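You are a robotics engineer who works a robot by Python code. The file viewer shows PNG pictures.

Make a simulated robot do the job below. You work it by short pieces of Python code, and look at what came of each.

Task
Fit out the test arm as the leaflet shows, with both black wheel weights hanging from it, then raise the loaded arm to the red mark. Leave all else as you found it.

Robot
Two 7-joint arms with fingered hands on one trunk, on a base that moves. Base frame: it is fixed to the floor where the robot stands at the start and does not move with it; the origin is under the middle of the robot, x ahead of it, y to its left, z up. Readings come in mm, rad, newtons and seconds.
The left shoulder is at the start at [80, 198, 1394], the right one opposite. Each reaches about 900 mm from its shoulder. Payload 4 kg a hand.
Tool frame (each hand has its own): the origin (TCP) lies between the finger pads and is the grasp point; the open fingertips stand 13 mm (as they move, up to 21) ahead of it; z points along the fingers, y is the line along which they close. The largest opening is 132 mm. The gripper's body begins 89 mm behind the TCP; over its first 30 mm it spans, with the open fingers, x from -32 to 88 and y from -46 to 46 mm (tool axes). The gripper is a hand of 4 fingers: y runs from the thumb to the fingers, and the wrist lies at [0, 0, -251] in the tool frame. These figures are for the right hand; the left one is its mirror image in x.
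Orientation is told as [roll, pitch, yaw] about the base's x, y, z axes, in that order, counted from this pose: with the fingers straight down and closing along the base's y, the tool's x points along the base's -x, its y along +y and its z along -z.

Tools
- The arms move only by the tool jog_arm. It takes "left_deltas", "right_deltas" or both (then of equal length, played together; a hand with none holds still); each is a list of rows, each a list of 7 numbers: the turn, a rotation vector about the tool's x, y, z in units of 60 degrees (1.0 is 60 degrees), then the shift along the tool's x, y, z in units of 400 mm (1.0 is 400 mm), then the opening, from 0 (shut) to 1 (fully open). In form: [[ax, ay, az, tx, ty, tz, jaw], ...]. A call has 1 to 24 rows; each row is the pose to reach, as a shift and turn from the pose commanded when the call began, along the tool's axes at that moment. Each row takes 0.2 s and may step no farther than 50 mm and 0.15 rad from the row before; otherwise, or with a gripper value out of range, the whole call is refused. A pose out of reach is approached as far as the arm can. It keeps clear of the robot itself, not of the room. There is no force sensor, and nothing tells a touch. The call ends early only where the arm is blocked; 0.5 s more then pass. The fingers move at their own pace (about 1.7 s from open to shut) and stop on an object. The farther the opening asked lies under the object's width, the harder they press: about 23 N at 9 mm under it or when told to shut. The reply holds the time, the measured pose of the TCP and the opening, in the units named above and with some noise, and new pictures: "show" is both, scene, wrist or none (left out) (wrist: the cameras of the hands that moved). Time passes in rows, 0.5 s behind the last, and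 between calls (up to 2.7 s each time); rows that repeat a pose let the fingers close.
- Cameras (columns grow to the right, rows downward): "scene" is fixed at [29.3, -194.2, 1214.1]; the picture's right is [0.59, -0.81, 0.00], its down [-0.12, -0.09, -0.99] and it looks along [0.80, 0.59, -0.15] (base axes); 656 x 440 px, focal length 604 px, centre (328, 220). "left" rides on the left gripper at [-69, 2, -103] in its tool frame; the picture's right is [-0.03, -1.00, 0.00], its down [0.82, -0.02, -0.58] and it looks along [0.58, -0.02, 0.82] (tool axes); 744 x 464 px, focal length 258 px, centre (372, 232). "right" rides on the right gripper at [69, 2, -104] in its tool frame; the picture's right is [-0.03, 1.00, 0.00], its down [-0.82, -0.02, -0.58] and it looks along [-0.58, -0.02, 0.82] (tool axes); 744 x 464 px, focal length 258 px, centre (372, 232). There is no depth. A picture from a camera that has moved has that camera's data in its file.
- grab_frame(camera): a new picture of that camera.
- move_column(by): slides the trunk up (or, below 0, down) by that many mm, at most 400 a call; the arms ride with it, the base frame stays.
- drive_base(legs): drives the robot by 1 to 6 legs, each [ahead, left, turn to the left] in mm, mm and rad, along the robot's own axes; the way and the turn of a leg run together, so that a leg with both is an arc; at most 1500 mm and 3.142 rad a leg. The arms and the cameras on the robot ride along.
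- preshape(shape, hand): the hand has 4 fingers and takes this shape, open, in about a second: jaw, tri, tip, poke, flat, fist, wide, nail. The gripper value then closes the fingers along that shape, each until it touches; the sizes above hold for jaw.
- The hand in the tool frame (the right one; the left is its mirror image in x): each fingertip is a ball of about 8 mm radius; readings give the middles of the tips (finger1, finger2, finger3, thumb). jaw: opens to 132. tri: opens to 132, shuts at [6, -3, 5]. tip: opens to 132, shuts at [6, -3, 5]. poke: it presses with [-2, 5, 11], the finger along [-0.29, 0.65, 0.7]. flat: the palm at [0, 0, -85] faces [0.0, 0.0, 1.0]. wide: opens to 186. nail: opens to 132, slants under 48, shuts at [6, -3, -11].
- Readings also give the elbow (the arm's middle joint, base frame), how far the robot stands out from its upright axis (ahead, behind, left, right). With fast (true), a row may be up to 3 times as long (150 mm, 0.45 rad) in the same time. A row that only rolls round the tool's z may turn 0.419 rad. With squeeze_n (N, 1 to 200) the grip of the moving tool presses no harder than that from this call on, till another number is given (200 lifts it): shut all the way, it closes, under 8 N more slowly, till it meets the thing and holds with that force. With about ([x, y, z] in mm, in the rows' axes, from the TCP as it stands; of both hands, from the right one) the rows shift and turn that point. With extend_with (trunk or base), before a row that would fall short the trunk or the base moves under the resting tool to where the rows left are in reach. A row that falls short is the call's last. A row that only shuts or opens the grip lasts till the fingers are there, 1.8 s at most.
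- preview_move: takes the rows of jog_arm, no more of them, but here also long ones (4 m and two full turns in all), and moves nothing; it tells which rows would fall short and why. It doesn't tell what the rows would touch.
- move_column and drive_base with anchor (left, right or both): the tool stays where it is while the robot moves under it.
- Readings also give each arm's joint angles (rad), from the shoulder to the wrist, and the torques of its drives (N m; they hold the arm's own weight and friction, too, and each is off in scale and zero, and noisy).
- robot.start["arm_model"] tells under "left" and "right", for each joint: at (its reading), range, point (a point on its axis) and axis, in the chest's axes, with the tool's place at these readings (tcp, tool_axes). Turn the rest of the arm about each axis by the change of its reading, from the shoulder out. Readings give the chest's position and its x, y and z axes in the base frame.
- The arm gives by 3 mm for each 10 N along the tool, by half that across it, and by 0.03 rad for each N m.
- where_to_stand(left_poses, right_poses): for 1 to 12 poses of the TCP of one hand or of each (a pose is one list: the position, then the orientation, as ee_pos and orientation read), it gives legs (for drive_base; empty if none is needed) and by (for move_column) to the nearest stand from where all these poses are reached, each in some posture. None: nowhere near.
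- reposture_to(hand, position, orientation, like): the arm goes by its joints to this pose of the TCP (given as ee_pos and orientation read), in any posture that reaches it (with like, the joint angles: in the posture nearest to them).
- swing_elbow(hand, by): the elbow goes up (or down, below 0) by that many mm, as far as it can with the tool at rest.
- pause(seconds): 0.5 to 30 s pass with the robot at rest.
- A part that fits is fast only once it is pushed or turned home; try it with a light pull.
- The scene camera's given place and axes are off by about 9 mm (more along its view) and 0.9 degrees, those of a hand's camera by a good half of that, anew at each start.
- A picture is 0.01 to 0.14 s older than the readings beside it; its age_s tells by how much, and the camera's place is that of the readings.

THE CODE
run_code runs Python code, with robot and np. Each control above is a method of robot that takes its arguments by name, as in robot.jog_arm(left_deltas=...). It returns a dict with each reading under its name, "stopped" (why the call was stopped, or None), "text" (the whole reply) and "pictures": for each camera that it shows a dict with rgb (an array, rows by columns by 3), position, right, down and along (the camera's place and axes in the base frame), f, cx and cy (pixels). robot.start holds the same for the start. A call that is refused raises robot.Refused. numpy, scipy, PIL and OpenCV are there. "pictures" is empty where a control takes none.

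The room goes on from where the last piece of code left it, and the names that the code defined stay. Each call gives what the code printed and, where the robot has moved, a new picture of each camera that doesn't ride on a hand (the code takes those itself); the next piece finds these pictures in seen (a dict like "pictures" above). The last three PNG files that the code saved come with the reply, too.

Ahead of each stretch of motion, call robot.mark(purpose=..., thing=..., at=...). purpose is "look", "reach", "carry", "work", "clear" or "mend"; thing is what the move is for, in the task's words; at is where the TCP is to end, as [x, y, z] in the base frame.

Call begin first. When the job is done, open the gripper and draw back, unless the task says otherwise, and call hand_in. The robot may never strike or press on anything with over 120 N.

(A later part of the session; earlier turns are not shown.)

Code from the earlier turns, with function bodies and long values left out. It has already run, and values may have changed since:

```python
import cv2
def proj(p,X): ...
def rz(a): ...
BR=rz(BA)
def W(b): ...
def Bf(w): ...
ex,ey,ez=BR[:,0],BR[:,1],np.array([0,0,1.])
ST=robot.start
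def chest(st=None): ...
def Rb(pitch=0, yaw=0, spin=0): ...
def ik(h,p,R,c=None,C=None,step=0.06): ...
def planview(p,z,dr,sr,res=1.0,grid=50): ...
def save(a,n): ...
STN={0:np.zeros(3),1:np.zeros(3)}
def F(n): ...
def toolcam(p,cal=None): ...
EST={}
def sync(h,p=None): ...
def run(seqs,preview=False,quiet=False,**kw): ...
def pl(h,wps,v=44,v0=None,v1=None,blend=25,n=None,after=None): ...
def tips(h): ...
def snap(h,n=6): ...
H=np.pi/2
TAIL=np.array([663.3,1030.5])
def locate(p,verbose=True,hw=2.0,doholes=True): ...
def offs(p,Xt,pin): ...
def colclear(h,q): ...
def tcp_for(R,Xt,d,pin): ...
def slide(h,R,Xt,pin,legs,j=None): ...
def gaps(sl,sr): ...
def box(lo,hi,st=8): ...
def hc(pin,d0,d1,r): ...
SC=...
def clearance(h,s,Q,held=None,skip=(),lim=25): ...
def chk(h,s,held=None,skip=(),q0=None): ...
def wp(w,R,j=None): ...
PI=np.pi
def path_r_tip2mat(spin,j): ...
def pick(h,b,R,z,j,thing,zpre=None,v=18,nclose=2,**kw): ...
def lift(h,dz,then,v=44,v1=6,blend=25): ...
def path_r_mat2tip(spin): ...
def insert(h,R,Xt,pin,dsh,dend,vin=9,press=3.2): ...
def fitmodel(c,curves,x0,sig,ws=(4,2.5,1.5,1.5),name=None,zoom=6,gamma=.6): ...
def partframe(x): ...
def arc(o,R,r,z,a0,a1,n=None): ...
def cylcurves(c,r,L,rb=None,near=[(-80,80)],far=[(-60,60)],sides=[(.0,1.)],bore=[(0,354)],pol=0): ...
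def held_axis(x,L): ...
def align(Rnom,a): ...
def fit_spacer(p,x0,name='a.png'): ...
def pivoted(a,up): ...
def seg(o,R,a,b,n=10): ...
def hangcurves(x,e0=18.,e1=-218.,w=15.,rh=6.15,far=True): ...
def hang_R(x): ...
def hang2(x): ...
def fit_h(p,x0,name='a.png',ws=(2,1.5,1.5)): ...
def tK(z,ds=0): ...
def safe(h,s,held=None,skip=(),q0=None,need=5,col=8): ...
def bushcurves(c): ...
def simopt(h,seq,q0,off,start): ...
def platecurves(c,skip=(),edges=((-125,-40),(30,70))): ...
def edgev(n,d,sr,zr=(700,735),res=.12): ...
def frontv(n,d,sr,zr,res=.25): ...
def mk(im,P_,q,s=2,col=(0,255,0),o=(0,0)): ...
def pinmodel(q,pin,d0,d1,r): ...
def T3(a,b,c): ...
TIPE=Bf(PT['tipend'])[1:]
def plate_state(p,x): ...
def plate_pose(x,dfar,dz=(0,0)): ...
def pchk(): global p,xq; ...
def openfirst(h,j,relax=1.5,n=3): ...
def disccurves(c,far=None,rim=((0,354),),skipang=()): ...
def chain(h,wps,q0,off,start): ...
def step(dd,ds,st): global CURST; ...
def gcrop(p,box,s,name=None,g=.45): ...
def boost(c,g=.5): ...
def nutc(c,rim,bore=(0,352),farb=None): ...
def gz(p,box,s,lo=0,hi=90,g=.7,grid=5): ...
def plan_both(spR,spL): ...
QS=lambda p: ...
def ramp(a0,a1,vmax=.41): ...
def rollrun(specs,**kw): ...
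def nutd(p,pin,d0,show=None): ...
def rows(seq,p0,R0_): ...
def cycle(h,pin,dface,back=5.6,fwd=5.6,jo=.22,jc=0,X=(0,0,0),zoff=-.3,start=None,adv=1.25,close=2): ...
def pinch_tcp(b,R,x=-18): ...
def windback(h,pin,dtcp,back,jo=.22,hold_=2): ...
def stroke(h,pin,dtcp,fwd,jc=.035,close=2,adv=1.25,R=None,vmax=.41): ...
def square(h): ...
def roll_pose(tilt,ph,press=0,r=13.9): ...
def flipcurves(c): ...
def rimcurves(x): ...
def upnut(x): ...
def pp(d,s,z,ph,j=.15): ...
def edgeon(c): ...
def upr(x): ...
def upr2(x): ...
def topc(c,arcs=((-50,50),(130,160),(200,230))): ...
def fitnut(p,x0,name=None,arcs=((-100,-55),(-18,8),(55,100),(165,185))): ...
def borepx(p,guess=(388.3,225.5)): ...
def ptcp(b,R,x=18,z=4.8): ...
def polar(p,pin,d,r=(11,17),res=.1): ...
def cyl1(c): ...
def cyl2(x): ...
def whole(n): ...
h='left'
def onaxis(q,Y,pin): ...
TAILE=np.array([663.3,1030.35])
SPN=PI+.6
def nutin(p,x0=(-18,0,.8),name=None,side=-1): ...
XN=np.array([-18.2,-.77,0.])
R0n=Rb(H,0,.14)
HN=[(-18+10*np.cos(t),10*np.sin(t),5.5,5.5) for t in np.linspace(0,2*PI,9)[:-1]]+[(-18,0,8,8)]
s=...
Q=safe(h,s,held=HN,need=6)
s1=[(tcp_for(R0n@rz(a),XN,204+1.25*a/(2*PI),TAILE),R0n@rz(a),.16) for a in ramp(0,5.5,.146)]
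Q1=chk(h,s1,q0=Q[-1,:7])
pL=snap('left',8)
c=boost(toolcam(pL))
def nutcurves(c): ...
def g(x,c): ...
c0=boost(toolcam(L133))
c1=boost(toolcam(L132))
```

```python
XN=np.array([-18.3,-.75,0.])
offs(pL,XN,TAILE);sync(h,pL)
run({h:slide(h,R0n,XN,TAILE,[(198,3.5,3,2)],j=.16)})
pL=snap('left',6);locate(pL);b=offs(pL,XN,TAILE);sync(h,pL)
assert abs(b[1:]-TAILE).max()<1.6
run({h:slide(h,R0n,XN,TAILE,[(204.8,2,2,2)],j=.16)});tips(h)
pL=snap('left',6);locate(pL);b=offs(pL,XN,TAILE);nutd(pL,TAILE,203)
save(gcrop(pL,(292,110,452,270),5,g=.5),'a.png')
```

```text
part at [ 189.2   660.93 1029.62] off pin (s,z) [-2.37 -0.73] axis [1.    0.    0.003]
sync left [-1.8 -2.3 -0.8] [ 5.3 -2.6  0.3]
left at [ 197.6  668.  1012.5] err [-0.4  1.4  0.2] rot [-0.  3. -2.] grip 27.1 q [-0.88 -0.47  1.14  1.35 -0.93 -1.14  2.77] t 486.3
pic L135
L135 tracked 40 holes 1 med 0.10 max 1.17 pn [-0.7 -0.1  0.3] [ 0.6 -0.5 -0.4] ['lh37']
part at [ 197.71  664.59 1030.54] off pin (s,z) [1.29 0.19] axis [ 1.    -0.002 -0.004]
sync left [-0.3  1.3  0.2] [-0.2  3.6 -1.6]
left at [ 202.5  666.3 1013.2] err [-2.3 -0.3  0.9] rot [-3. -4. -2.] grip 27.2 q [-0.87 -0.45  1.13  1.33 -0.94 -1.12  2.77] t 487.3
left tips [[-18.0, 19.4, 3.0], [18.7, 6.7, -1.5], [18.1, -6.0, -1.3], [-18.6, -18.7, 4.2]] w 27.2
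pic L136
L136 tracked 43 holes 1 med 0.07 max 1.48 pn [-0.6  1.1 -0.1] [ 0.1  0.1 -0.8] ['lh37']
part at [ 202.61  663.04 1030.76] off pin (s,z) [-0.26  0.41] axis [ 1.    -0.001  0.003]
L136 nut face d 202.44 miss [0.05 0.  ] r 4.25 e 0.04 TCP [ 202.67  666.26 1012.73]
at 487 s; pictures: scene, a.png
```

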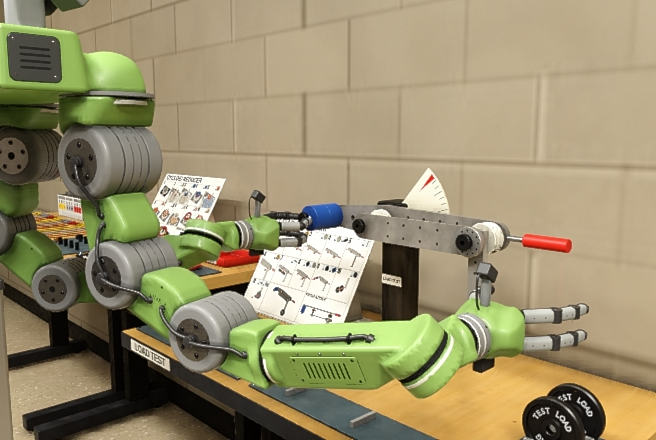

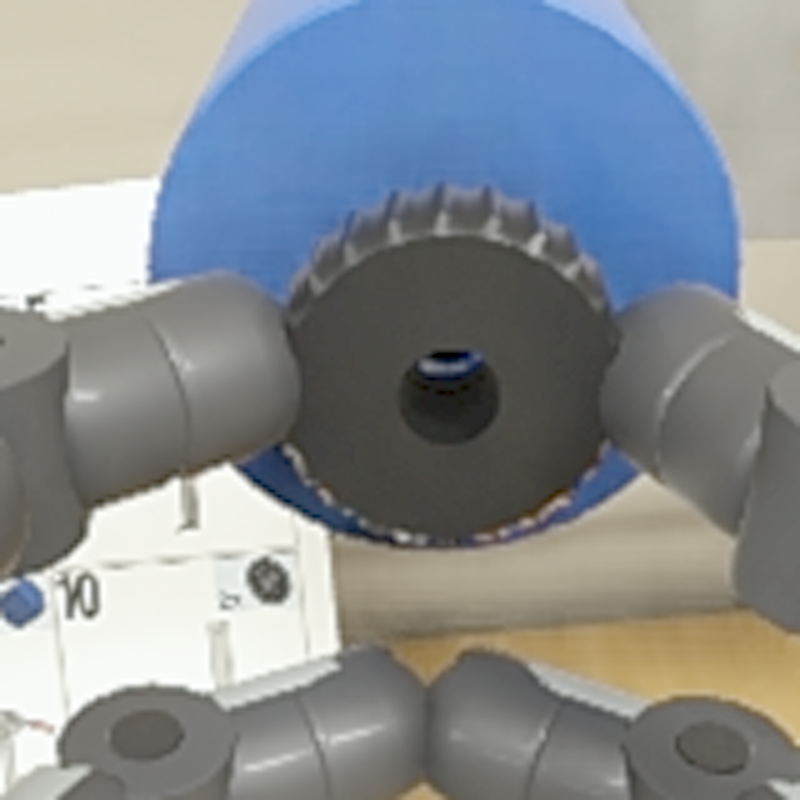

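```python
R=EST[h][1]
s=[(tcp_for(R@rz(a),XN,204.6+.5*a/5.5,TAILE),R@rz(a),.16) for a in ramp(0,5.5,.146)]
robot.mark(purpose='work',thing='screw the black nut onto the tail thread',at=[float(x) for x in s[-1][0]])
run({h:s});tips(h)
pL=snap('left',6);locate(pL);b=offs(pL,XN,TAILE);nutd(pL,TAILE,203.5)
a_=gcrop(pL,(292,110,452,270),4,g=.5)
R=EST[h][1];p0=EST[h][0]
robot.mark(purpose='work',thing='light pull on the black nut to check the thread',at=[float(x) for x in p0-ex*4.5])
run({h:[(p0-ex*2.2,R,.16),(p0-ex*4.5,R,.16)]});tips(h)
pL=snap('left',6);locate(pL);b=offs(pL,XN,TAILE);nutd(pL,TAILE,203.5)
save(np.hstack([a_,gcrop(pL,(292,110,452,270),4,g=.5)]),'a.png')
print('col',colclear(h,np.array(ST['left_joint angles'])))
```

```text
left at [ 203.9  653.  1015.4] err [-1.2  0.   0.1] rot [-1. -4. -1.] grip 27.5 q [-0.89 -0.66  1.68  0.77 -1.12 -1.08 -2.48] t 496.0
left tips [[-18.0, 19.4, 3.0], [18.7, 6.7, -1.5], [18.1, -6.0, -1.3], [-18.7, -20.1, 2.0]] w 27.5
pic L137
L137 tracked 95 holes 0 med 0.08 max 0.55 pn [-3.2  0.6 -0.1] [ 0.5 -0.3  0.2] []
part at [ 204.47  662.96 1030.97] off pin (s,z) [-0.34  0.62] axis [ 1.    -0.001  0.004]
L137 nut face d 204.38 miss [ 0.05 -0.05] r 4.33 e 0.04 TCP [ 204.52  652.53 1015.91]
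left at [ 203.6  653.2 1015.4] err [3.  0.2 0.2] rot [-1. -1. -2.] grip 27.2 q [-0.9  -0.67  1.68  0.78 -1.11 -1.09 -2.48] t 496.5
left tips [[-17.6, 19.1, 4.3], [18.7, 6.7, -1.5], [18.1, -6.0, -1.3], [-19.2, -20.4, 4.0]] w 27.2
pic L138
L138 tracked 96 holes 0 med 0.07 max 0.55 pn [ 0.  -1.1  1. ] [ 0.2 -0.5  0.5] []
part at [ 203.47  663.39 1030.67] off pin (s,z) [0.09 0.32] axis [ 1.    -0.001  0.   ]
L138 nut face d 204.92 miss [ 0.23 -0.22] r 4.36 e 0.05 TCP [ 203.46  653.   1015.59]
col 101.80723328645534
at 497 s; pictures: scene, a.png
```

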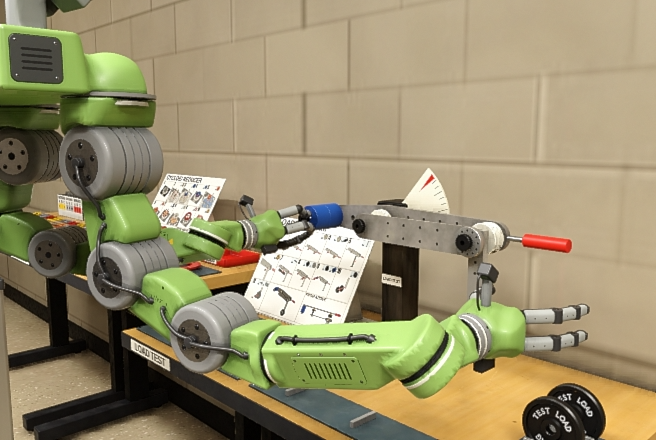

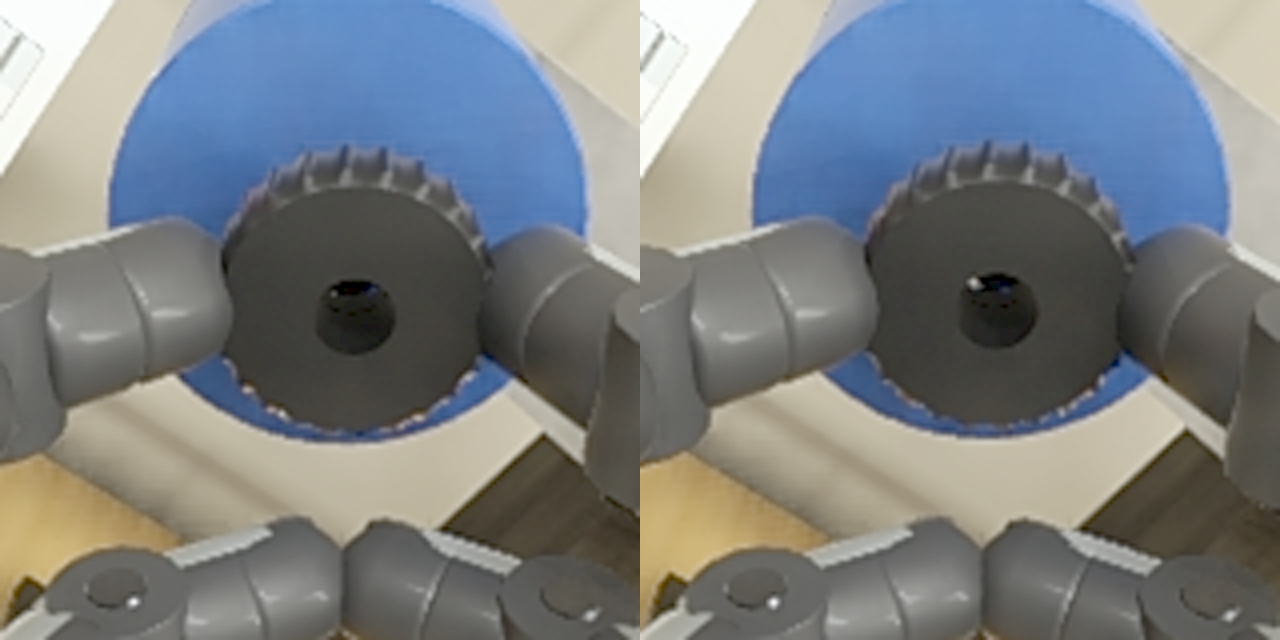

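```python
p0,R=EST[h];p0=p0+ex*3.4
s=[(p0,R,.30)]*3
for i in range(1,7):
    u=min(1,i/6);u=u*u*(3-2*u);Ri=R@rz(-.143*i)
    s.append((tcp_for(Ri,XN*(1-u),204.3,TAILE),Ri,.30))
c0=W([204.4,*TAILE])
robot.mark(purpose='work',thing='screw the black nut onto the tail thread',at=[float(x) for x in c0])
run({h:s})
q7=ST['left_joint angles'][6];back=(2.76-q7)/.965;print(back)
R=EST[h][1]
s=[(c0,R@rz(a),.22) for a in ramp(0,-back)]
s+=stroke(h,TAILE,204.4,5.7,R=s[-1][1])
run({h:s});tips(h);print('tq',ST['left_joint torques'])
pL=snap('left',6);locate(pL);b=offs(pL,[0,0,0],TAILE);nutd(pL,TAILE,205.5)
save(gcrop(pL,(272,100,492,300),4),'a.png')
```

```text
left at [ 205.1  664.5 1030.7] err [0.8 1.2 0.4] rot [-4.  1. -3.] grip 39.9 q [-0.87 -0.64  1.55  0.99 -1.01 -1.09 -1.76] t 498.8
4.684974093264249
left at [ 205.2  663.7 1030.3] err [-0.5  0.4 -0.1] rot [ 0. -4. -4.] grip 3.5 q [-0.87 -0.6   1.47  1.06 -1.   -1.09 -2.81] t 506.7
left tips [[-16.9, 9.2, 4.9], [18.1, 9.7, 5.4], [17.5, -9.6, 5.5], [-18.6, -8.0, 3.1]] w 3.5
tq [-0.23, 10.81, 17.85, 10.23, -1.14, 0.64, 0.01]
pic L139
L139 tracked 128 holes 8 med 0.07 max 0.98 pn [-1.1 -0.2  0.4] [-0.1  0.1  0. ] ['lg16', 'lh19']
part at [ 204.75  663.65 1030.37] off pin (s,z) [0.35 0.02] axis [ 1.    -0.004  0.004]
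L139 nut face d 205.03 miss [ 0.22 -0.14] r 4.31 e 0.04 TCP [ 204.75  663.65 1030.37]
at 507 s; pictures: scene, a.png
```

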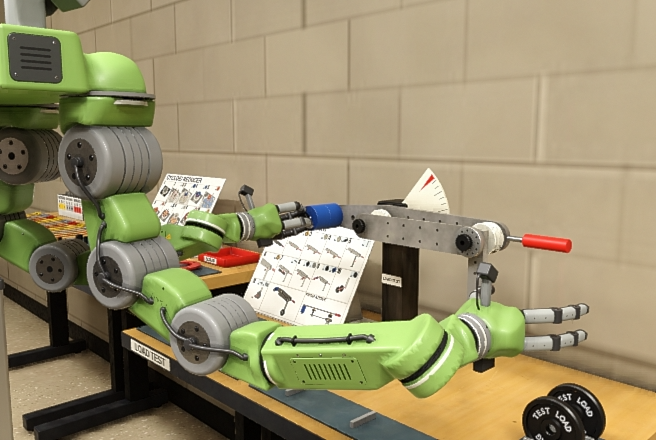

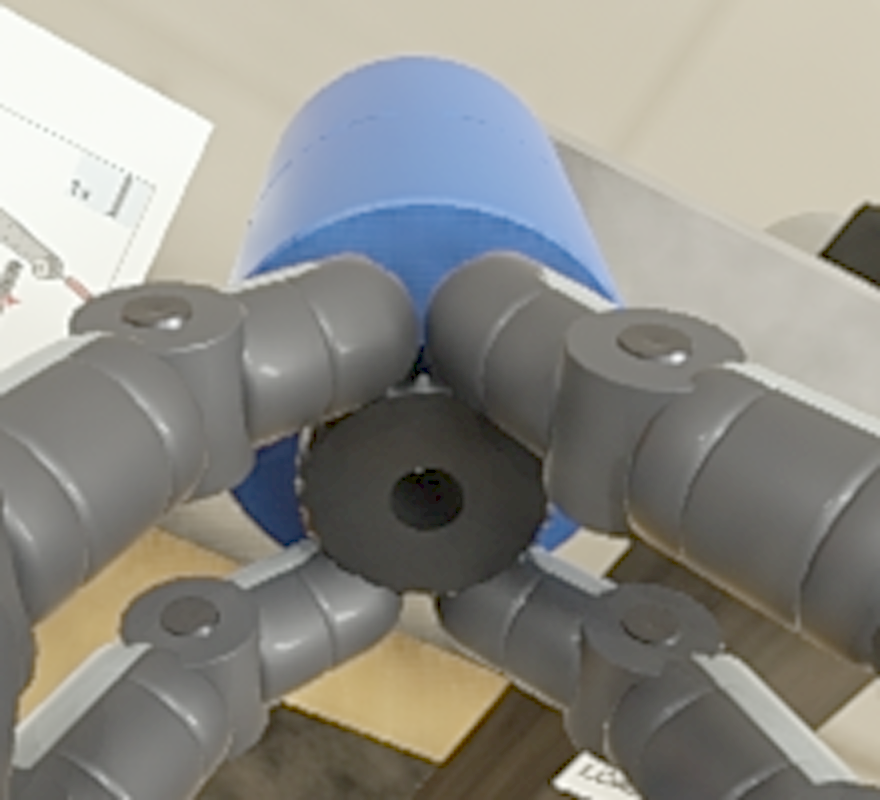

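```python
dn=205.2
for k in range(3):
    R=EST[h][1]
    s=[(W([dn+.1,*TAILE]),R,.22)]*2+[(W([dn+.1,*TAILE]),R@rz(a),.22) for a in ramp(0,-5.7)]
    s+=stroke(h,TAILE,dn+.1,5.7,R=s[-1][1])
    run({h:s});print('tq',ST['left_joint torques'])
    pL=snap('left',4);locate(pL);b=offs(pL,[0,0,0],TAILE);d_=nutd(pL,TAILE,dn+1.1)
    if d_<dn+.3 or abs(ST['left_joint torques'][-1])>.25: break
    dn+=1.13
tips(h);save(gcrop(pL,(272,100,492,300),4),'a.png')
```

```text
left at [ 207.3  662.  1030.1] err [ 0.7 -1.3 -0.2] rot [ 1. -4.  0.] grip 5.9 q [-0.87 -0.55  1.4   1.11 -0.98 -1.1  -2.83] t 515.7
tq [-0.4, 10.21, 16.01, 9.62, -0.98, 0.64, 0.03]
pic L140
L140 tracked 127 holes 8 med 0.06 max 0.82 pn [0.4 1.  1.5] [0.6 1.2 0.1] ['lg16']
part at [ 207.21  662.85 1030.62] off pin (s,z) [-0.45  0.27] axis [1.    0.    0.003]
L140 nut face d 205.94 miss [ 0.14 -0.09] r 4.29 e 0.05 TCP [ 207.21  662.85 1030.62]
left at [ 207.7  662.8 1029.9] err [-0.1 -0.5 -0.5] rot [ 0. -4. -1.] grip 9.8 q [-0.87 -0.53  1.35  1.15 -0.97 -1.1  -2.85] t 524.8
tq [-1.39, 10.53, 17.23, 10.85, -1.18, 0.95, 0.01]
pic L141
L141 tracked 123 holes 9 med 0.06 max 1.18 pn [-0.4  1.  -0.8] [ 1.8  0.5 -0.5] ['lf30']
part at [ 208.33  663.34 1030.34] off pin (s,z) [ 0.04 -0.01] axis [ 1.    -0.002  0.003]
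L141 nut face d 207.08 miss [ 0.15 -0.09] r 4.29 e 0.04 TCP [ 208.33  663.34 1030.34]
left at [ 209.6  662.8 1030.4] err [ 0.7 -0.5  0.1] rot [ 1. -2. -2.] grip 7.8 q [-0.87 -0.52  1.34  1.16 -0.96 -1.11 -2.86] t 533.7
tq [-1.48, 11.11, 16.71, 10.23, -1.05, 0.9, 0.02]
pic L142
L142 tracked 120 holes 9 med 0.06 max 0.63 pn [-1.7  0.6 -0.2] [ 0.4  0.5 -0.2] []
part at [ 209.59  663.31 1030.52] off pin (s,z) [0.01 0.17] axis [ 1.    -0.001  0.002]
L142 nut face d 208.31 miss [ 0.17 -0.11] r 4.28 e 0.06 TCP [ 209.59  663.31 1030.52]
left tips [[-17.8, 8.5, 3.8], [17.8, 7.8, 3.1], [18.9, -9.3, 4.0], [-19.0, -6.5, 3.2]] w 7.8
at 534 s; pictures: scene, a.png
```

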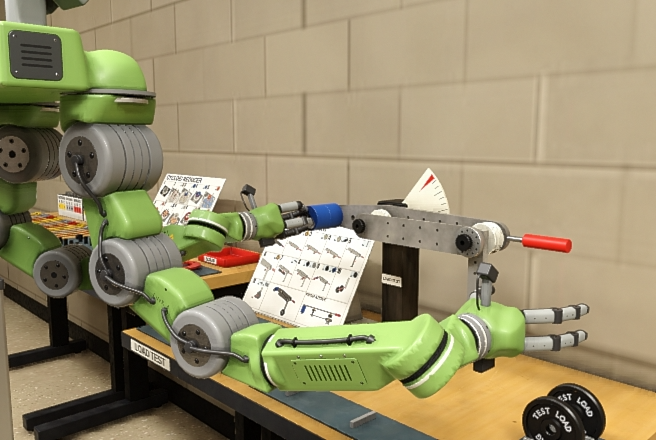

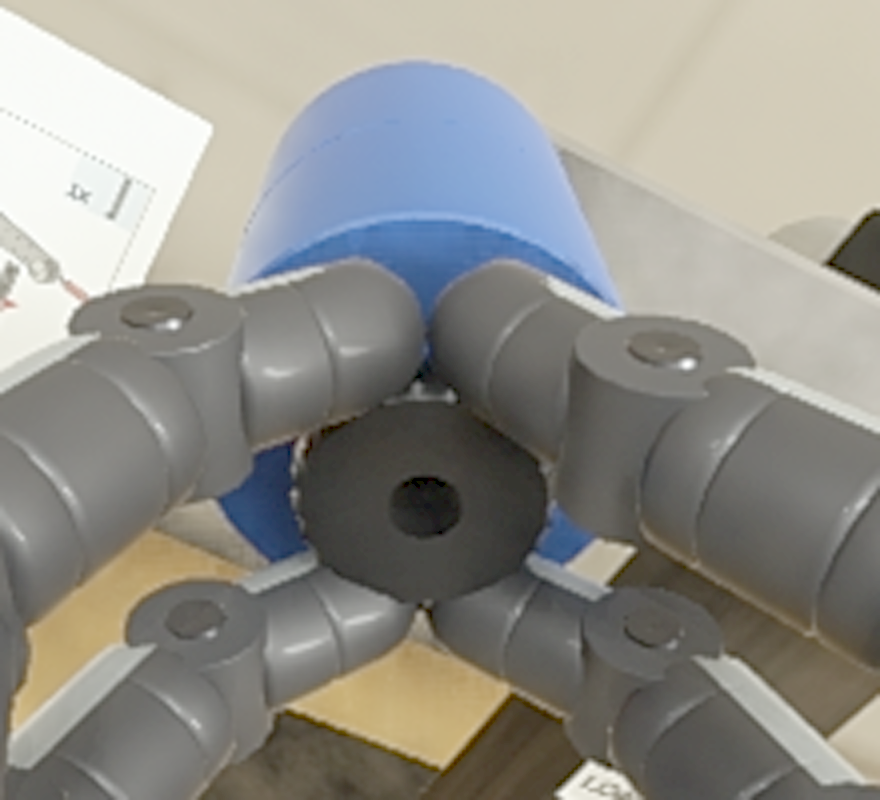

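```python
dn=208.2
for k in range(2):
    R=EST[h][1]
    s=[(W([dn,*TAILE]),R,.22)]*2+[(W([dn,*TAILE]),R@rz(a),.22) for a in ramp(0,-5.73)]
    s+=stroke(h,TAILE,dn,5.7,R=s[-1][1],adv=1.0)
    run({h:s});print('tq',ST['left_joint torques']);tips(h)
    pL=snap('left',4);locate(pL);b=offs(pL,[0,0,0],TAILE);d_=nutd(pL,TAILE,dn+1.1)
    if d_<dn+.6 or abs(ST['left_joint torques'][-1])>.13: break
    dn+=1.0
save(gcrop(pL,(272,100,492,300),4),'a.png')
```

```text
left at [ 209.   662.6 1028.8] err [-0.3 -0.7 -1.6] rot [-6. -2.  0.] grip 2.9 q [-0.87 -0.49  1.28  1.2  -0.95 -1.11 -2.84] t 542.7
tq [-0.44, 13.71, 19.27, 12.78, -2.43, 0.59, -0.17]
left tips [[-17.7, 12.0, 5.7], [18.0, 2.3, 2.3], [18.0, -11.6, 5.2], [-20.3, -2.5, 2.6]] w 2.9
pic L143
L143 tracked 117 holes 7 med 0.05 max 0.69 pn [-0.2 -0.1 -1.2] [0.4 0.6 0.5] []
part at [ 209.15  662.89 1029.62] off pin (s,z) [-0.41 -0.73] axis [ 1.    -0.001  0.002]
L143 nut face d 209.13 miss [ 0.15 -0.1 ] r 4.29 e 0.05 TCP [ 209.15  662.89 1029.62]
at 543 s; pictures: scene, a.png
```

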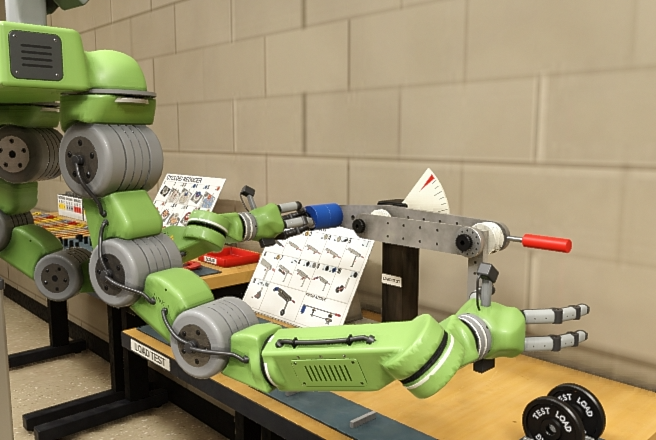

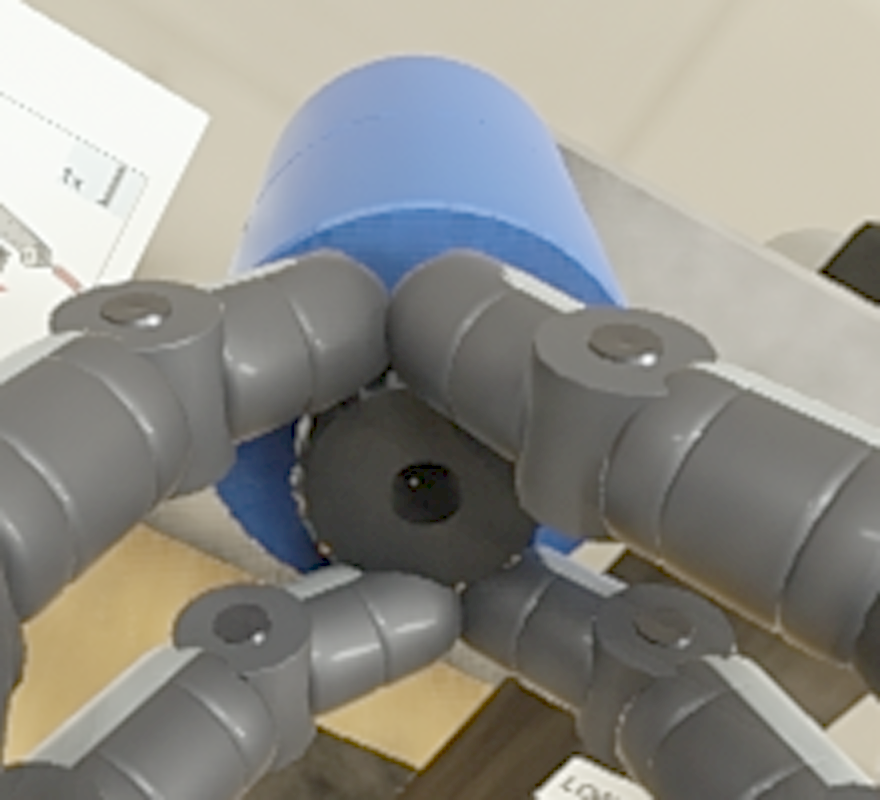

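```python
R=EST[h][1]
s=[(W([208.6,*TAILE]),R,.2)]*2+[(W([208.6,*TAILE]),R@rz(a),.2) for a in ramp(0,-1.4)]
s+=stroke(h,TAILE,208.4,1.35,jc=0,close=3,R=s[-1][1],adv=0,vmax=.2)
run({h:s});print('tq',ST['left_joint torques']);tips(h)
pL=snap('left',4);locate(pL);b=offs(pL,[0,0,0],TAILE);d_=nutd(pL,TAILE,209.2)
save(gcrop(pL,(272,100,492,300),4),'a.png')
```

```text
left at [ 208.7  662.6 1029.1] err [ 0.1 -0.7 -1.2] rot [-11.  -1.  -1.] grip 0.0 q [-0.87 -0.49  1.27  1.21 -0.94 -1.12 -2.79] t 548.9
tq [-0.5, 15.11, 22.97, 15.74, -3.39, 0.69, -0.22]
left tips [[-17.8, 9.8, 5.1], [18.5, -2.3, 1.1], [18.1, -8.4, 4.8], [-20.3, 4.8, 0.2]] w 0.0
pic L144
L144 tracked 114 holes 7 med 0.05 max 0.70 pn [0.8 0.  0.5] [ 0.6  0.4 -0.4] []
part at [ 208.95  662.8  1029.51] off pin (s,z) [-0.5  -0.84] axis [1.    0.    0.001]
L144 nut face d 208.90 miss [ 0.71 -0.52] r 3.83 e 0.20 TCP [ 208.95  662.8  1029.51]
at 549 s; pictures: scene, a.png
```

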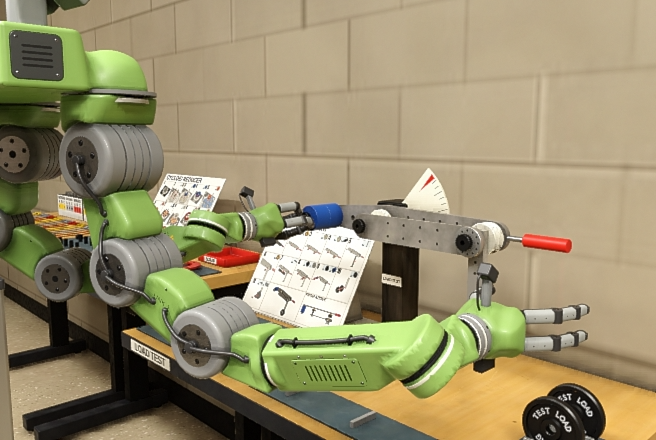

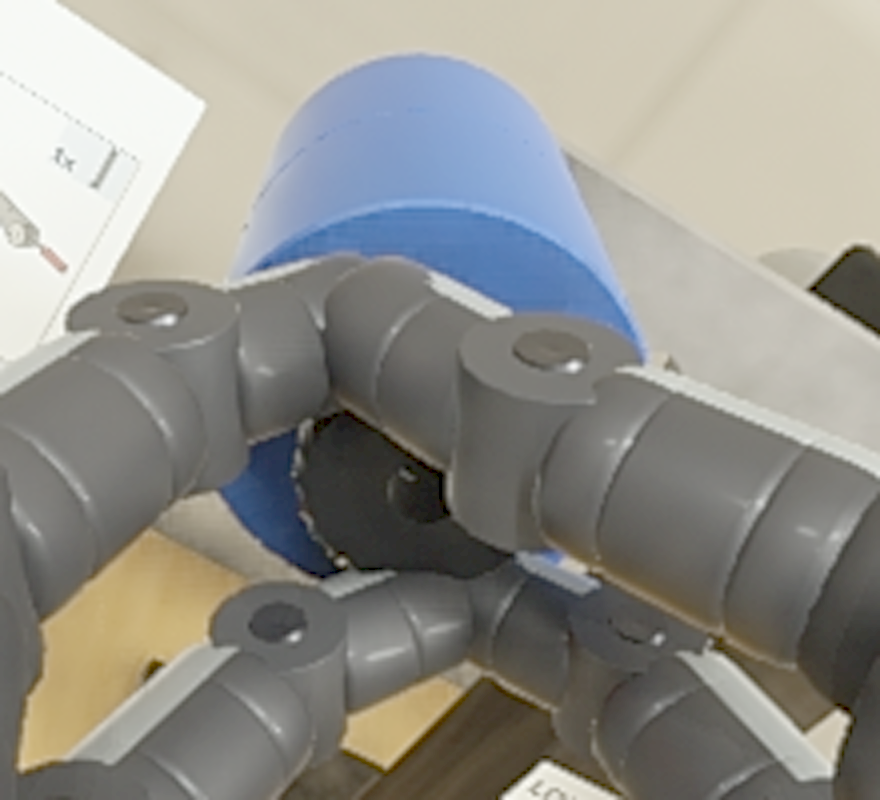

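```python
print(STN)
print({k:ST[k] for k in ST if 'stand' in k or 'base' in k or 'out' in k or 'column' in k})
print(Bf(np.array([0,0,0.])),Bf(chest()[0]),BR.T@chest()[1])
```

```text
{0: array([-0.743,  0.426,  0.001]), 1: array([0., 0., 0.]), 2: array([ 0.085, -0.012,  0.001]), 3: array([-0.252, -0.734,  0.002]), 4: array([ 0.33 ,  0.115, -0.   ])}
{"left joints allow a turn about the tool's z of": [0.349, -5.934], 'stands out': [582.0, 275.0, 342.0, 751.0]}
[-734.27  -154.832    0.   ] [-351.266  743.201 1177.3  ] [[ 1.     0.018  0.002]
 [-0.018  1.    -0.002]
 [-0.002  0.002  1.   ]]
at 549 s; pictures: none, as the robot has not moved
```

```python
c,C=chest()
def best(h,b,R,off,sign=-1):
    o=ik(h,W(b),R,c+BR@np.array(off,float),C)
    if len(o): o=o[np.sign(o[:,5])==sign]
    if not len(o): return '  none   '
    cl=np.array([colclear(h,q) for q in o]);o=o[cl>12]
    if not len(o): return '  col    '
    return '%d/%.2f  '%(len(o),o[:,8].max())
T=[('right',[213,68,762],Rb(H,0,PI)),('right',[293,68,762],Rb(H,0,PI)),('right',[240,243,830],Rb(H,0,PI)),('right',[160,243,830],Rb(H,0,PI)),
   ('left',[165,243,830],Rb(H,0,PI)),('left',[205,243,830],Rb(H,0,PI)),('left',[248,851,722],Rb(0,0,PI)),('right',[308,125,1030],Rb(H,0,PI/2)),('right',[308,236,1297],Rb(H,0,PI/2+.78))]
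print('off             w1       w2       peg      pegpre   Lpegpre  Lpeg     Lwing    handle0  handle45')
for dd in (0,-40):
  for ds in (-200,-260,-320):
    for dz in (0,-60,-120,-180):
        print((dd,ds,dz),' '.join(best(h_,b,R,[dd,ds,dz]) for h_,b,R in T))
```

```text
off             w1       w2       peg      pegpre   Lpegpre  Lpeg     Lwing    handle0  handle45
(0, -200, 0) 6/0.80   5/0.64   2/0.80   2/0.36   5/0.39   4/0.25   6/0.70   8/1.00   7/0.83  
(0, -200, -60) 9/0.91   7/0.92   2/0.76   1/0.45   5/0.59   4/0.60   7/0.53   8/0.92   8/0.86  
(0, -200, -120) 6/0.96   8/1.03   3/0.72   1/0.41   6/0.67   5/0.74   6/0.38   8/0.90   8/0.97  
(0, -200, -180) 5/0.96   9/1.04   5/0.67   1/0.25   6/0.67   6/0.74   4/0.25   7/0.93   8/0.98  
(0, -260, 0) 7/0.85   6/0.75   1/0.77     col     6/0.72   5/0.63   5/0.70   9/0.92   8/0.85  
(0, -260, -60) 5/0.83   7/0.98   1/0.73     col     6/0.72   7/0.79   6/0.57   8/0.90   9/0.92  
(0, -260, -120) 4/0.78   10/0.93   2/0.67   1/0.28   7/0.72   7/0.79   6/0.39   8/0.88   9/0.93  
(0, -260, -180) 3/0.78   8/0.97   4/0.62   1/0.14   8/0.72   7/0.79   4/0.25   7/0.83   8/0.90  
(0, -320, 0) 6/0.80   6/0.78   8/0.49   4/0.36   7/0.77   7/0.86   5/0.69   6/0.85   8/0.82  
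(0, -320, -60) 3/0.71   9/0.93   7/0.72   3/0.48   8/0.77   7/0.86   5/0.60   7/0.80   8/0.89  
(0, -320, -120) 2/0.73   7/0.92   8/0.66   5/0.43   10/0.77   8/0.86   7/0.46   7/0.79   8/0.89  
(0, -320, -180) 2/0.66   6/0.91   10/0.61   6/0.38   9/0.77   8/0.86   4/0.31   8/0.82   8/0.90  
(-40, -200, 0) 6/0.79   5/0.55   4/0.81   2/0.70   4/0.25     none    5/0.67   8/1.02   7/0.94  
(-40, -200, -60) 7/0.97   6/0.77   3/0.88   1/0.66   4/0.60   5/0.40   5/0.60   8/1.02   8/1.01  
(-40, -200, -120) 8/0.95   7/0.89   4/0.83   2/0.58   5/0.74   4/0.65   5/0.46   7/0.94   8/0.99  
(-40, -200, -180) 9/0.94   7/0.98   4/0.77   3/0.55   6/0.74   5/0.79   4/0.31   8/0.98   8/1.00  
(-40, -260, 0) 7/0.79   5/0.67   2/0.81   1/0.59   5/0.63   4/0.60   4/0.61   8/1.00   7/0.89  
(-40, -260, -60) 9/0.94   7/0.93   4/0.83   1/0.57   7/0.79   6/0.73   5/0.60   8/0.91   9/0.93  
(-40, -260, -120) 6/0.91   8/1.04   3/0.80   3/0.50   7/0.79   6/0.86   7/0.49   7/0.96   7/0.95  
(-40, -260, -180) 5/0.90   8/1.03   3/0.74   2/0.33   7/0.79   7/0.86   5/0.38   8/0.90   9/0.97  
(-40, -320, 0) 7/0.80   6/0.63   8/0.51   8/0.40   7/0.86   6/0.72   5/0.45   7/1.00   7/0.90  
(-40, -320, -60) 5/0.82   7/0.97   9/0.82   6/0.55   7/0.86   6/0.87   6/0.51   7/0.92   8/0.90  
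(-40, -320, -120) 4/0.78   8/0.95   8/0.79   8/0.49   8/0.86   9/0.93   4/0.49   7/0.86   9/0.92  
(-40, -320, -180) 3/0.77   9/0.94   7/0.73   7/0.46   8/0.86   8/0.93   5/0.38   9/0.91   9/0.99
at 549 s; pictures: none, as the robot has not moved
```

```python
ims=[]
for n in ['R62','R63','L65','L126','L131','L133']:
    q=F(n);u=proj(q,W([162,1082,712]));print(n,u.round(),Bf(q['position']).round())
    if n in('R62','R63','L65'):
        im=planview(q,713,(112,212),(1032,1132),res=.2,grid=20);ims.append((255*(im/255.)**.7).astype(np.uint8))
save(np.hstack(ims),'a.png')
ims=[]
for n in ['R62','R63','L65']:
    q=F(n);u=proj(q,W([162,1082,712])).astype(int);x0=int(np.clip(u[0]-50,0,644));y0=int(np.clip(u[1]-50,0,364));ims.append(gcrop(q,(x0,y0,x0+100,y0+100),5,g=.7))
save(np.hstack(ims),'b.png')
save(gcrop(L131,(330,230,560,400),6,g=1)[::-1,::-1].copy(),'c.png')
```

```text
R62 [279.  21.] [ 189. 1049.  855.]
R63 [248.  14.] [ 189. 1049.  824.]
L65 [477. 405.] [ 49. 704. 848.]
L126 [ 114. -221.] [ 250. 1012.  871.]
L131 [ 138. -110.] [ 241. 1125.  848.]
L133 [ 126. -120.] [ 240. 1123.  844.]
at 549 s; pictures: a.png, b.png, c.png
```

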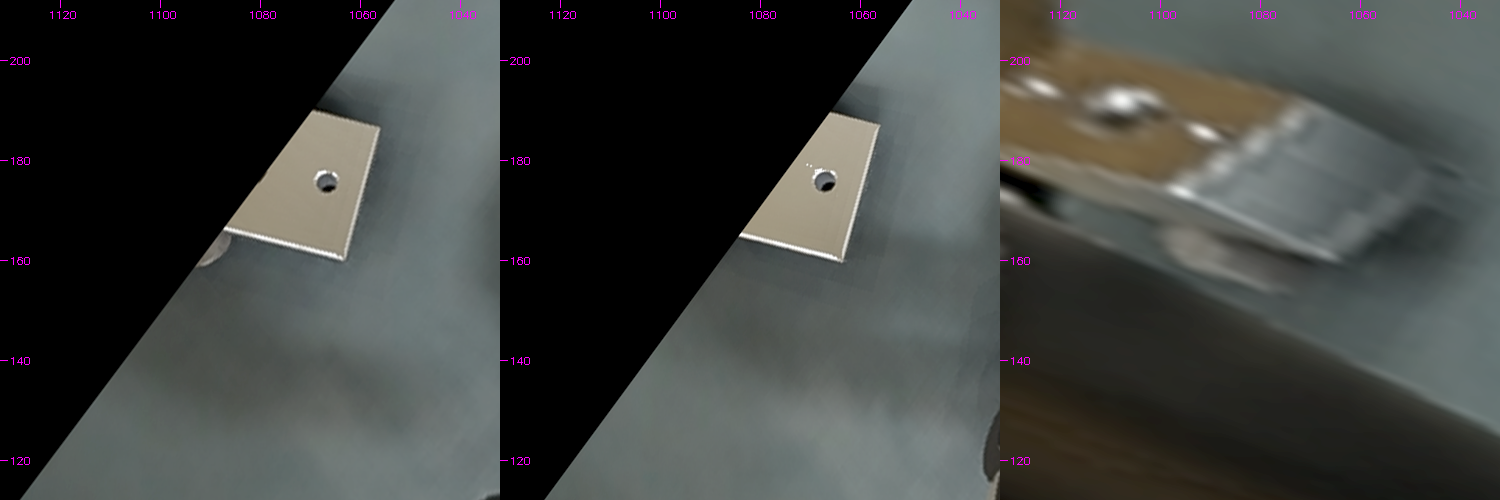

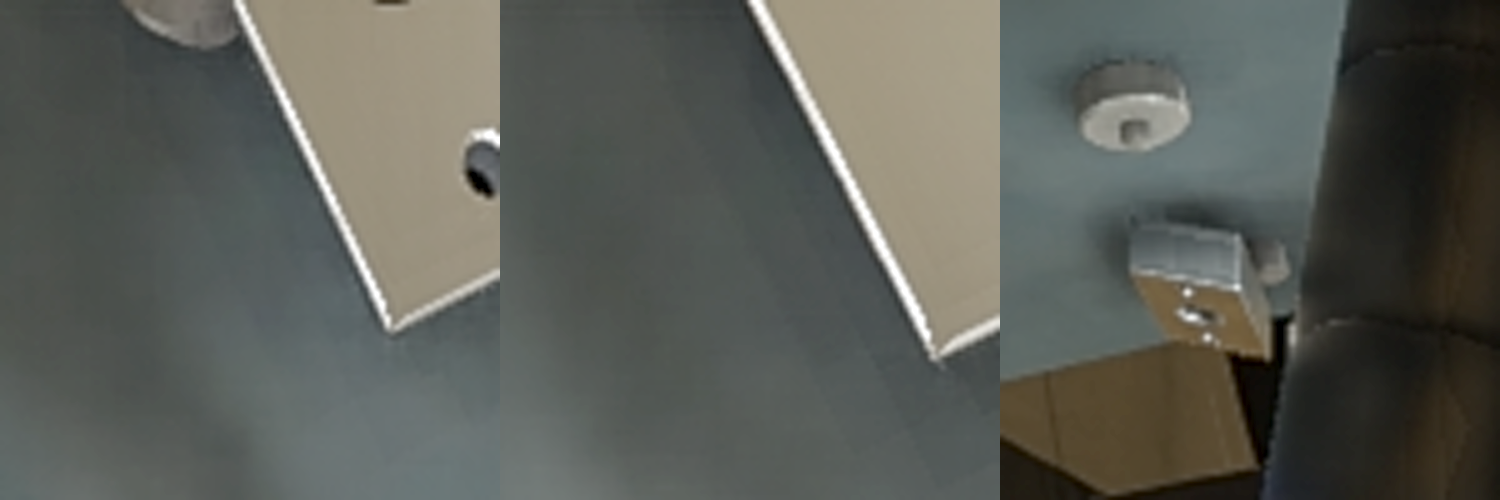

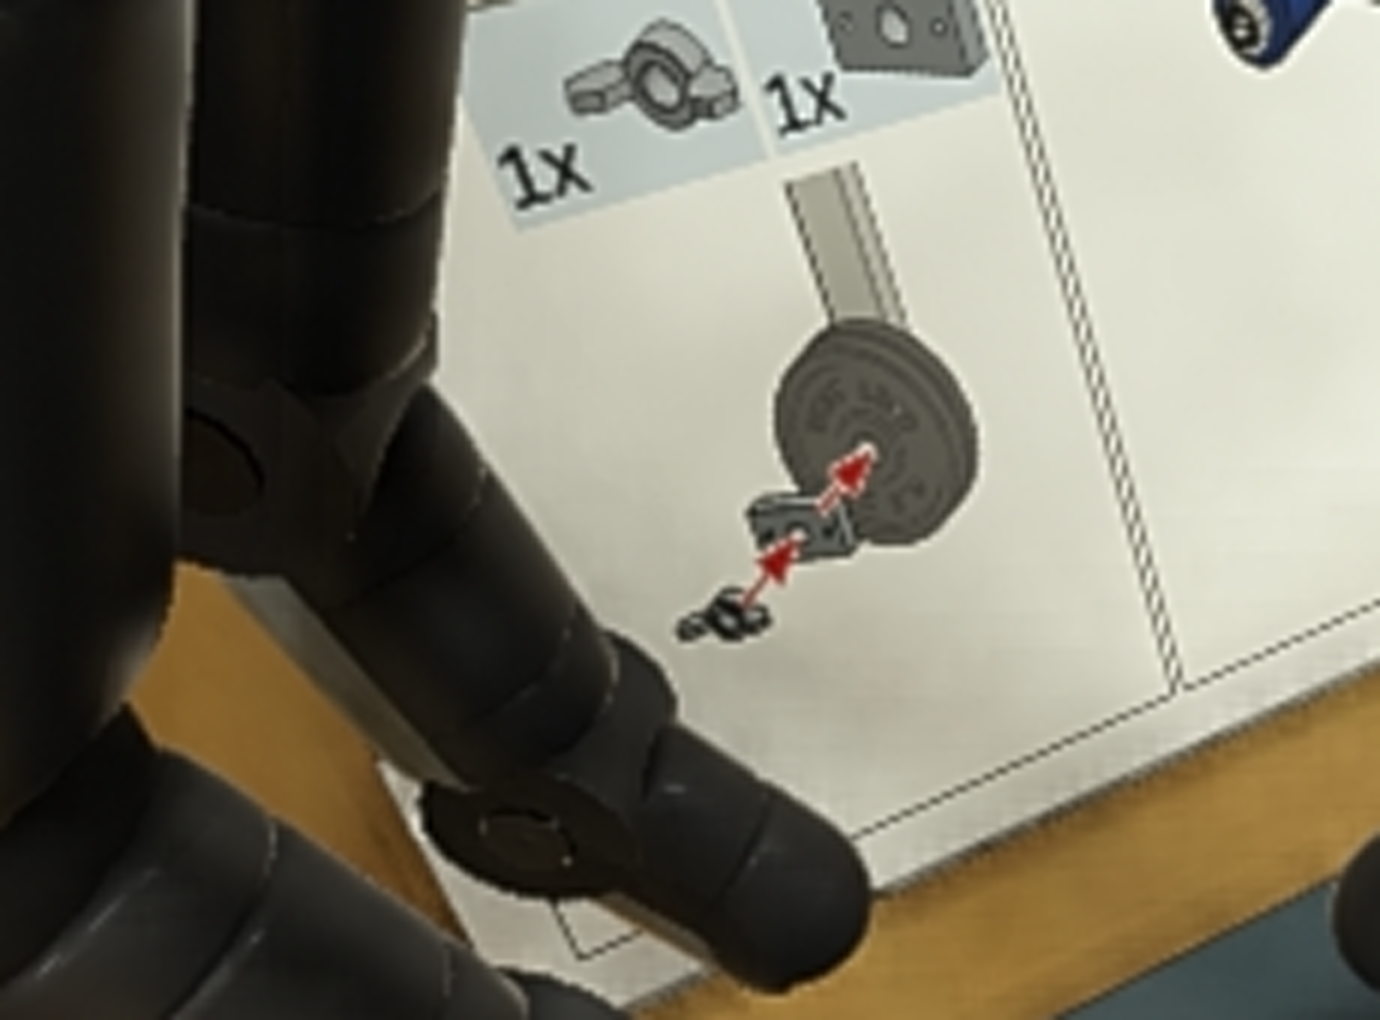

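```python
h='left'
SC['nutT']=hc(TAIL,209,225,15);SC['nutTip']=hc(TIPE,205,220,15);SC['clamp']=box([160,1058,706],[196,1106,724])
R=EST[h][1]
s=openfirst(h,.36,relax=0,n=4)
s=pl(h,[(W([180,*TAILE]),R,.36)],v=12,v0=5,v1=14,after=s)
RC=Rb(0,0,1.83)
s=pl(h,[(W([150,690,1005]),Rb(1.42,0,5.2),.36),wp([20,850,1010],Rb(.85,0,3.7),.36),wp([150,1050,1020],Rb(.12,0,2.2),.36),(W([178,1081,764]),RC,.36)],v=44,v0=16,v1=6,after=s)
Q=safe(h,s,skip=('nutT','blueOn','tailPin'));print(len(s));chk(h,s[6:],q0=Q[5,:7])
robot.mark(purpose='reach',thing='clamp plate',at=W([178,1081,724]).tolist())
run({h:s})
pL=snap('left',8);locate(pL)
save(gcrop(pL,(222,60,522,300),4,g=.7),'a.png')
```

```text
left check: column 14.0 end q [ 0.32 -0.04  1.37  0.4   0.74 -2.14  0.17] margins [0.92 0.44 0.21 0.36 1.91 0.72 0.2 ] miss 0.0 min|q6| 1.11
  near: {} of 42
42
left check: column 14.0 end q [ 0.32 -0.04  1.37  0.4   0.74 -2.14  0.17] margins [0.92 0.44 0.21 0.36 1.91 0.72 0.22] miss 0.0 min|q6| 1.16
  near: {'blueOn': (24, 'finger', 0), 'nutT': (18, 'finger', 0)} of 36
left at [ 179.6 1080.1  763. ] err [ 1.6 -0.9 -1. ] rot [-0. -5. -1.] grip 48.3 q [ 0.32 -0.06  1.39  0.39  0.74 -2.12  0.17] t 559.6
pic L145
L145 tracked 3 holes 0 med 0.10 max 0.10 pn [-0.2  0.1 -0.2] [ 0.  -0.4 -0.1] []
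at 560 s; pictures: scene, a.png
```

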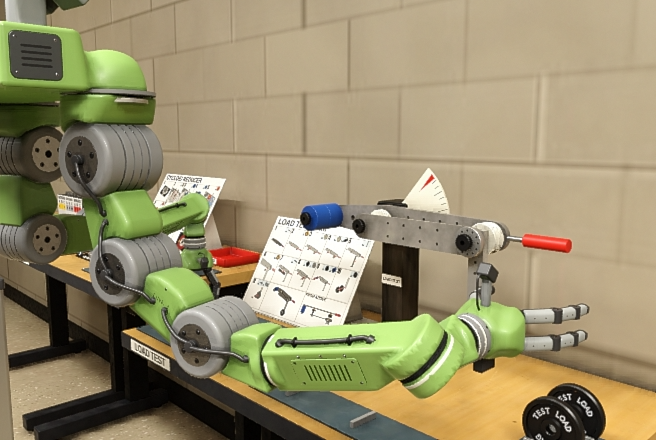

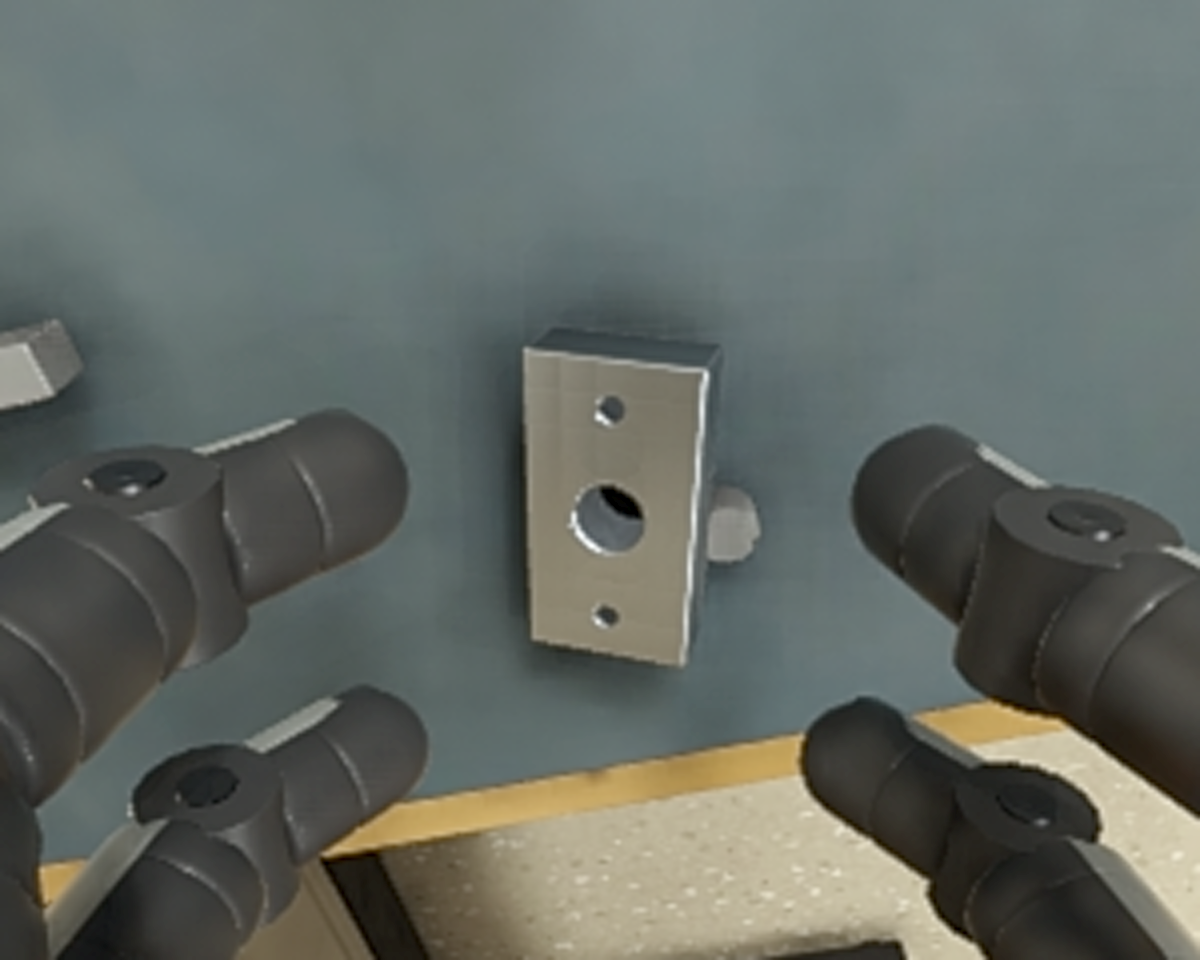

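```python
names=[n for n in globals() if isinstance(globals()[n],dict) and 'rgb' in globals()[n] and globals()[n].get('name')==n]
print(names)
ims=[]
for n in names:
    try: q=F(n)
    except Exception as e: continue
    X=W([176,1083,716]);v=X-q['position']
    if v@q['along']<=0: continue
    u=proj(q,X);Hh,Ww=q['rgb'].shape[:2]
    if 15<u[0]<Ww-15 and 15<u[1]<Hh-15:
        sc=q['f']/(v@q['along']);r=int(np.clip(45*sc,10,60));x0,y0=int(u[0]-r),int(u[1]-r)
        im=cv2.getRectSubPix(q['rgb'],(2*r,2*r),(float(u[0]),float(u[1])));im=cv2.resize(im,(200,200),interpolation=cv2.INTER_CUBIC);cv2.putText(im,n,(3,14),0,.5,(255,0,255),1);ims.append(im)
ims=ims[:35]
while len(ims)%7: ims.append(np.zeros_like(ims[0]))
save(np.vstack([np.hstack(ims[i:i+7]) for i in range(0,len(ims),7)]),'a.png')
```

```text
['L1', 'L2', 'R2', 'L3', 'R3', 'S', 'L4', 'L5', 'L6', 'L7', 'L8', 'R9', 'L10', 'L11', 'L12', 'L13', 'R14', 'R15', 'R16', 'R17', 'R18', 'L19', 'L20', 'L21', 'L22', 'R23', 'R24', 'L25', 'R26', 'R27', 'R28', 'R29', 'R30', 'R31', 'L32', 'L33', 'L34', 'L35', 'L36', 'R37', 'R38', 'R39', 'R40', 'R41', 'R42', 'R43', 'R44', 'R45', 'R46', 'R47', 'R48', 'R49', 'R50', 'R51', 'R52', 'R53', 'L54', 'R55', 'R56', 'R57', 'R58', 'R59', 'R60', 'R61', 'R62', 'R63', 'R64', 'L65', 'R66', 'L67', 'R68', 'L69', 'L70', 'R71', 'R72', 'R73', 'L74', 'L75', 'L76', 'L77', 'L78', 'R79', 'L80', 'R81', 'L82', 'R83', 'R84', 'L85', 'R86', 'L87', 'R88', 'R89', 'R90', 'R91', 'R92', 'R93', 'R94', 'R95', 'R96', 'R97', 'R98', 'L99', 'R100', 'L101', 'L102', 'L103', 'L104', 'L105', 'L106', 'R107', 'R108', 'L109', 'R110', 'R111', 'R112', 'R113', 'R114', 'R115', 'L116', 'R117', 'R118', 'R119', 'L120', 'L121', 'R122', 'L123', 'L124', 'L125', 'L126', 'L127', 'L128', 'L129', 'L130', 'L131', 'L132', 'L133', 'L134', 'L135',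 'L136', 'L137', 'L138', 'L139', 'L140', 'L141', 'L142', 'L143', 'L144', 'L145']
at 560 s; pictures: a.png
```

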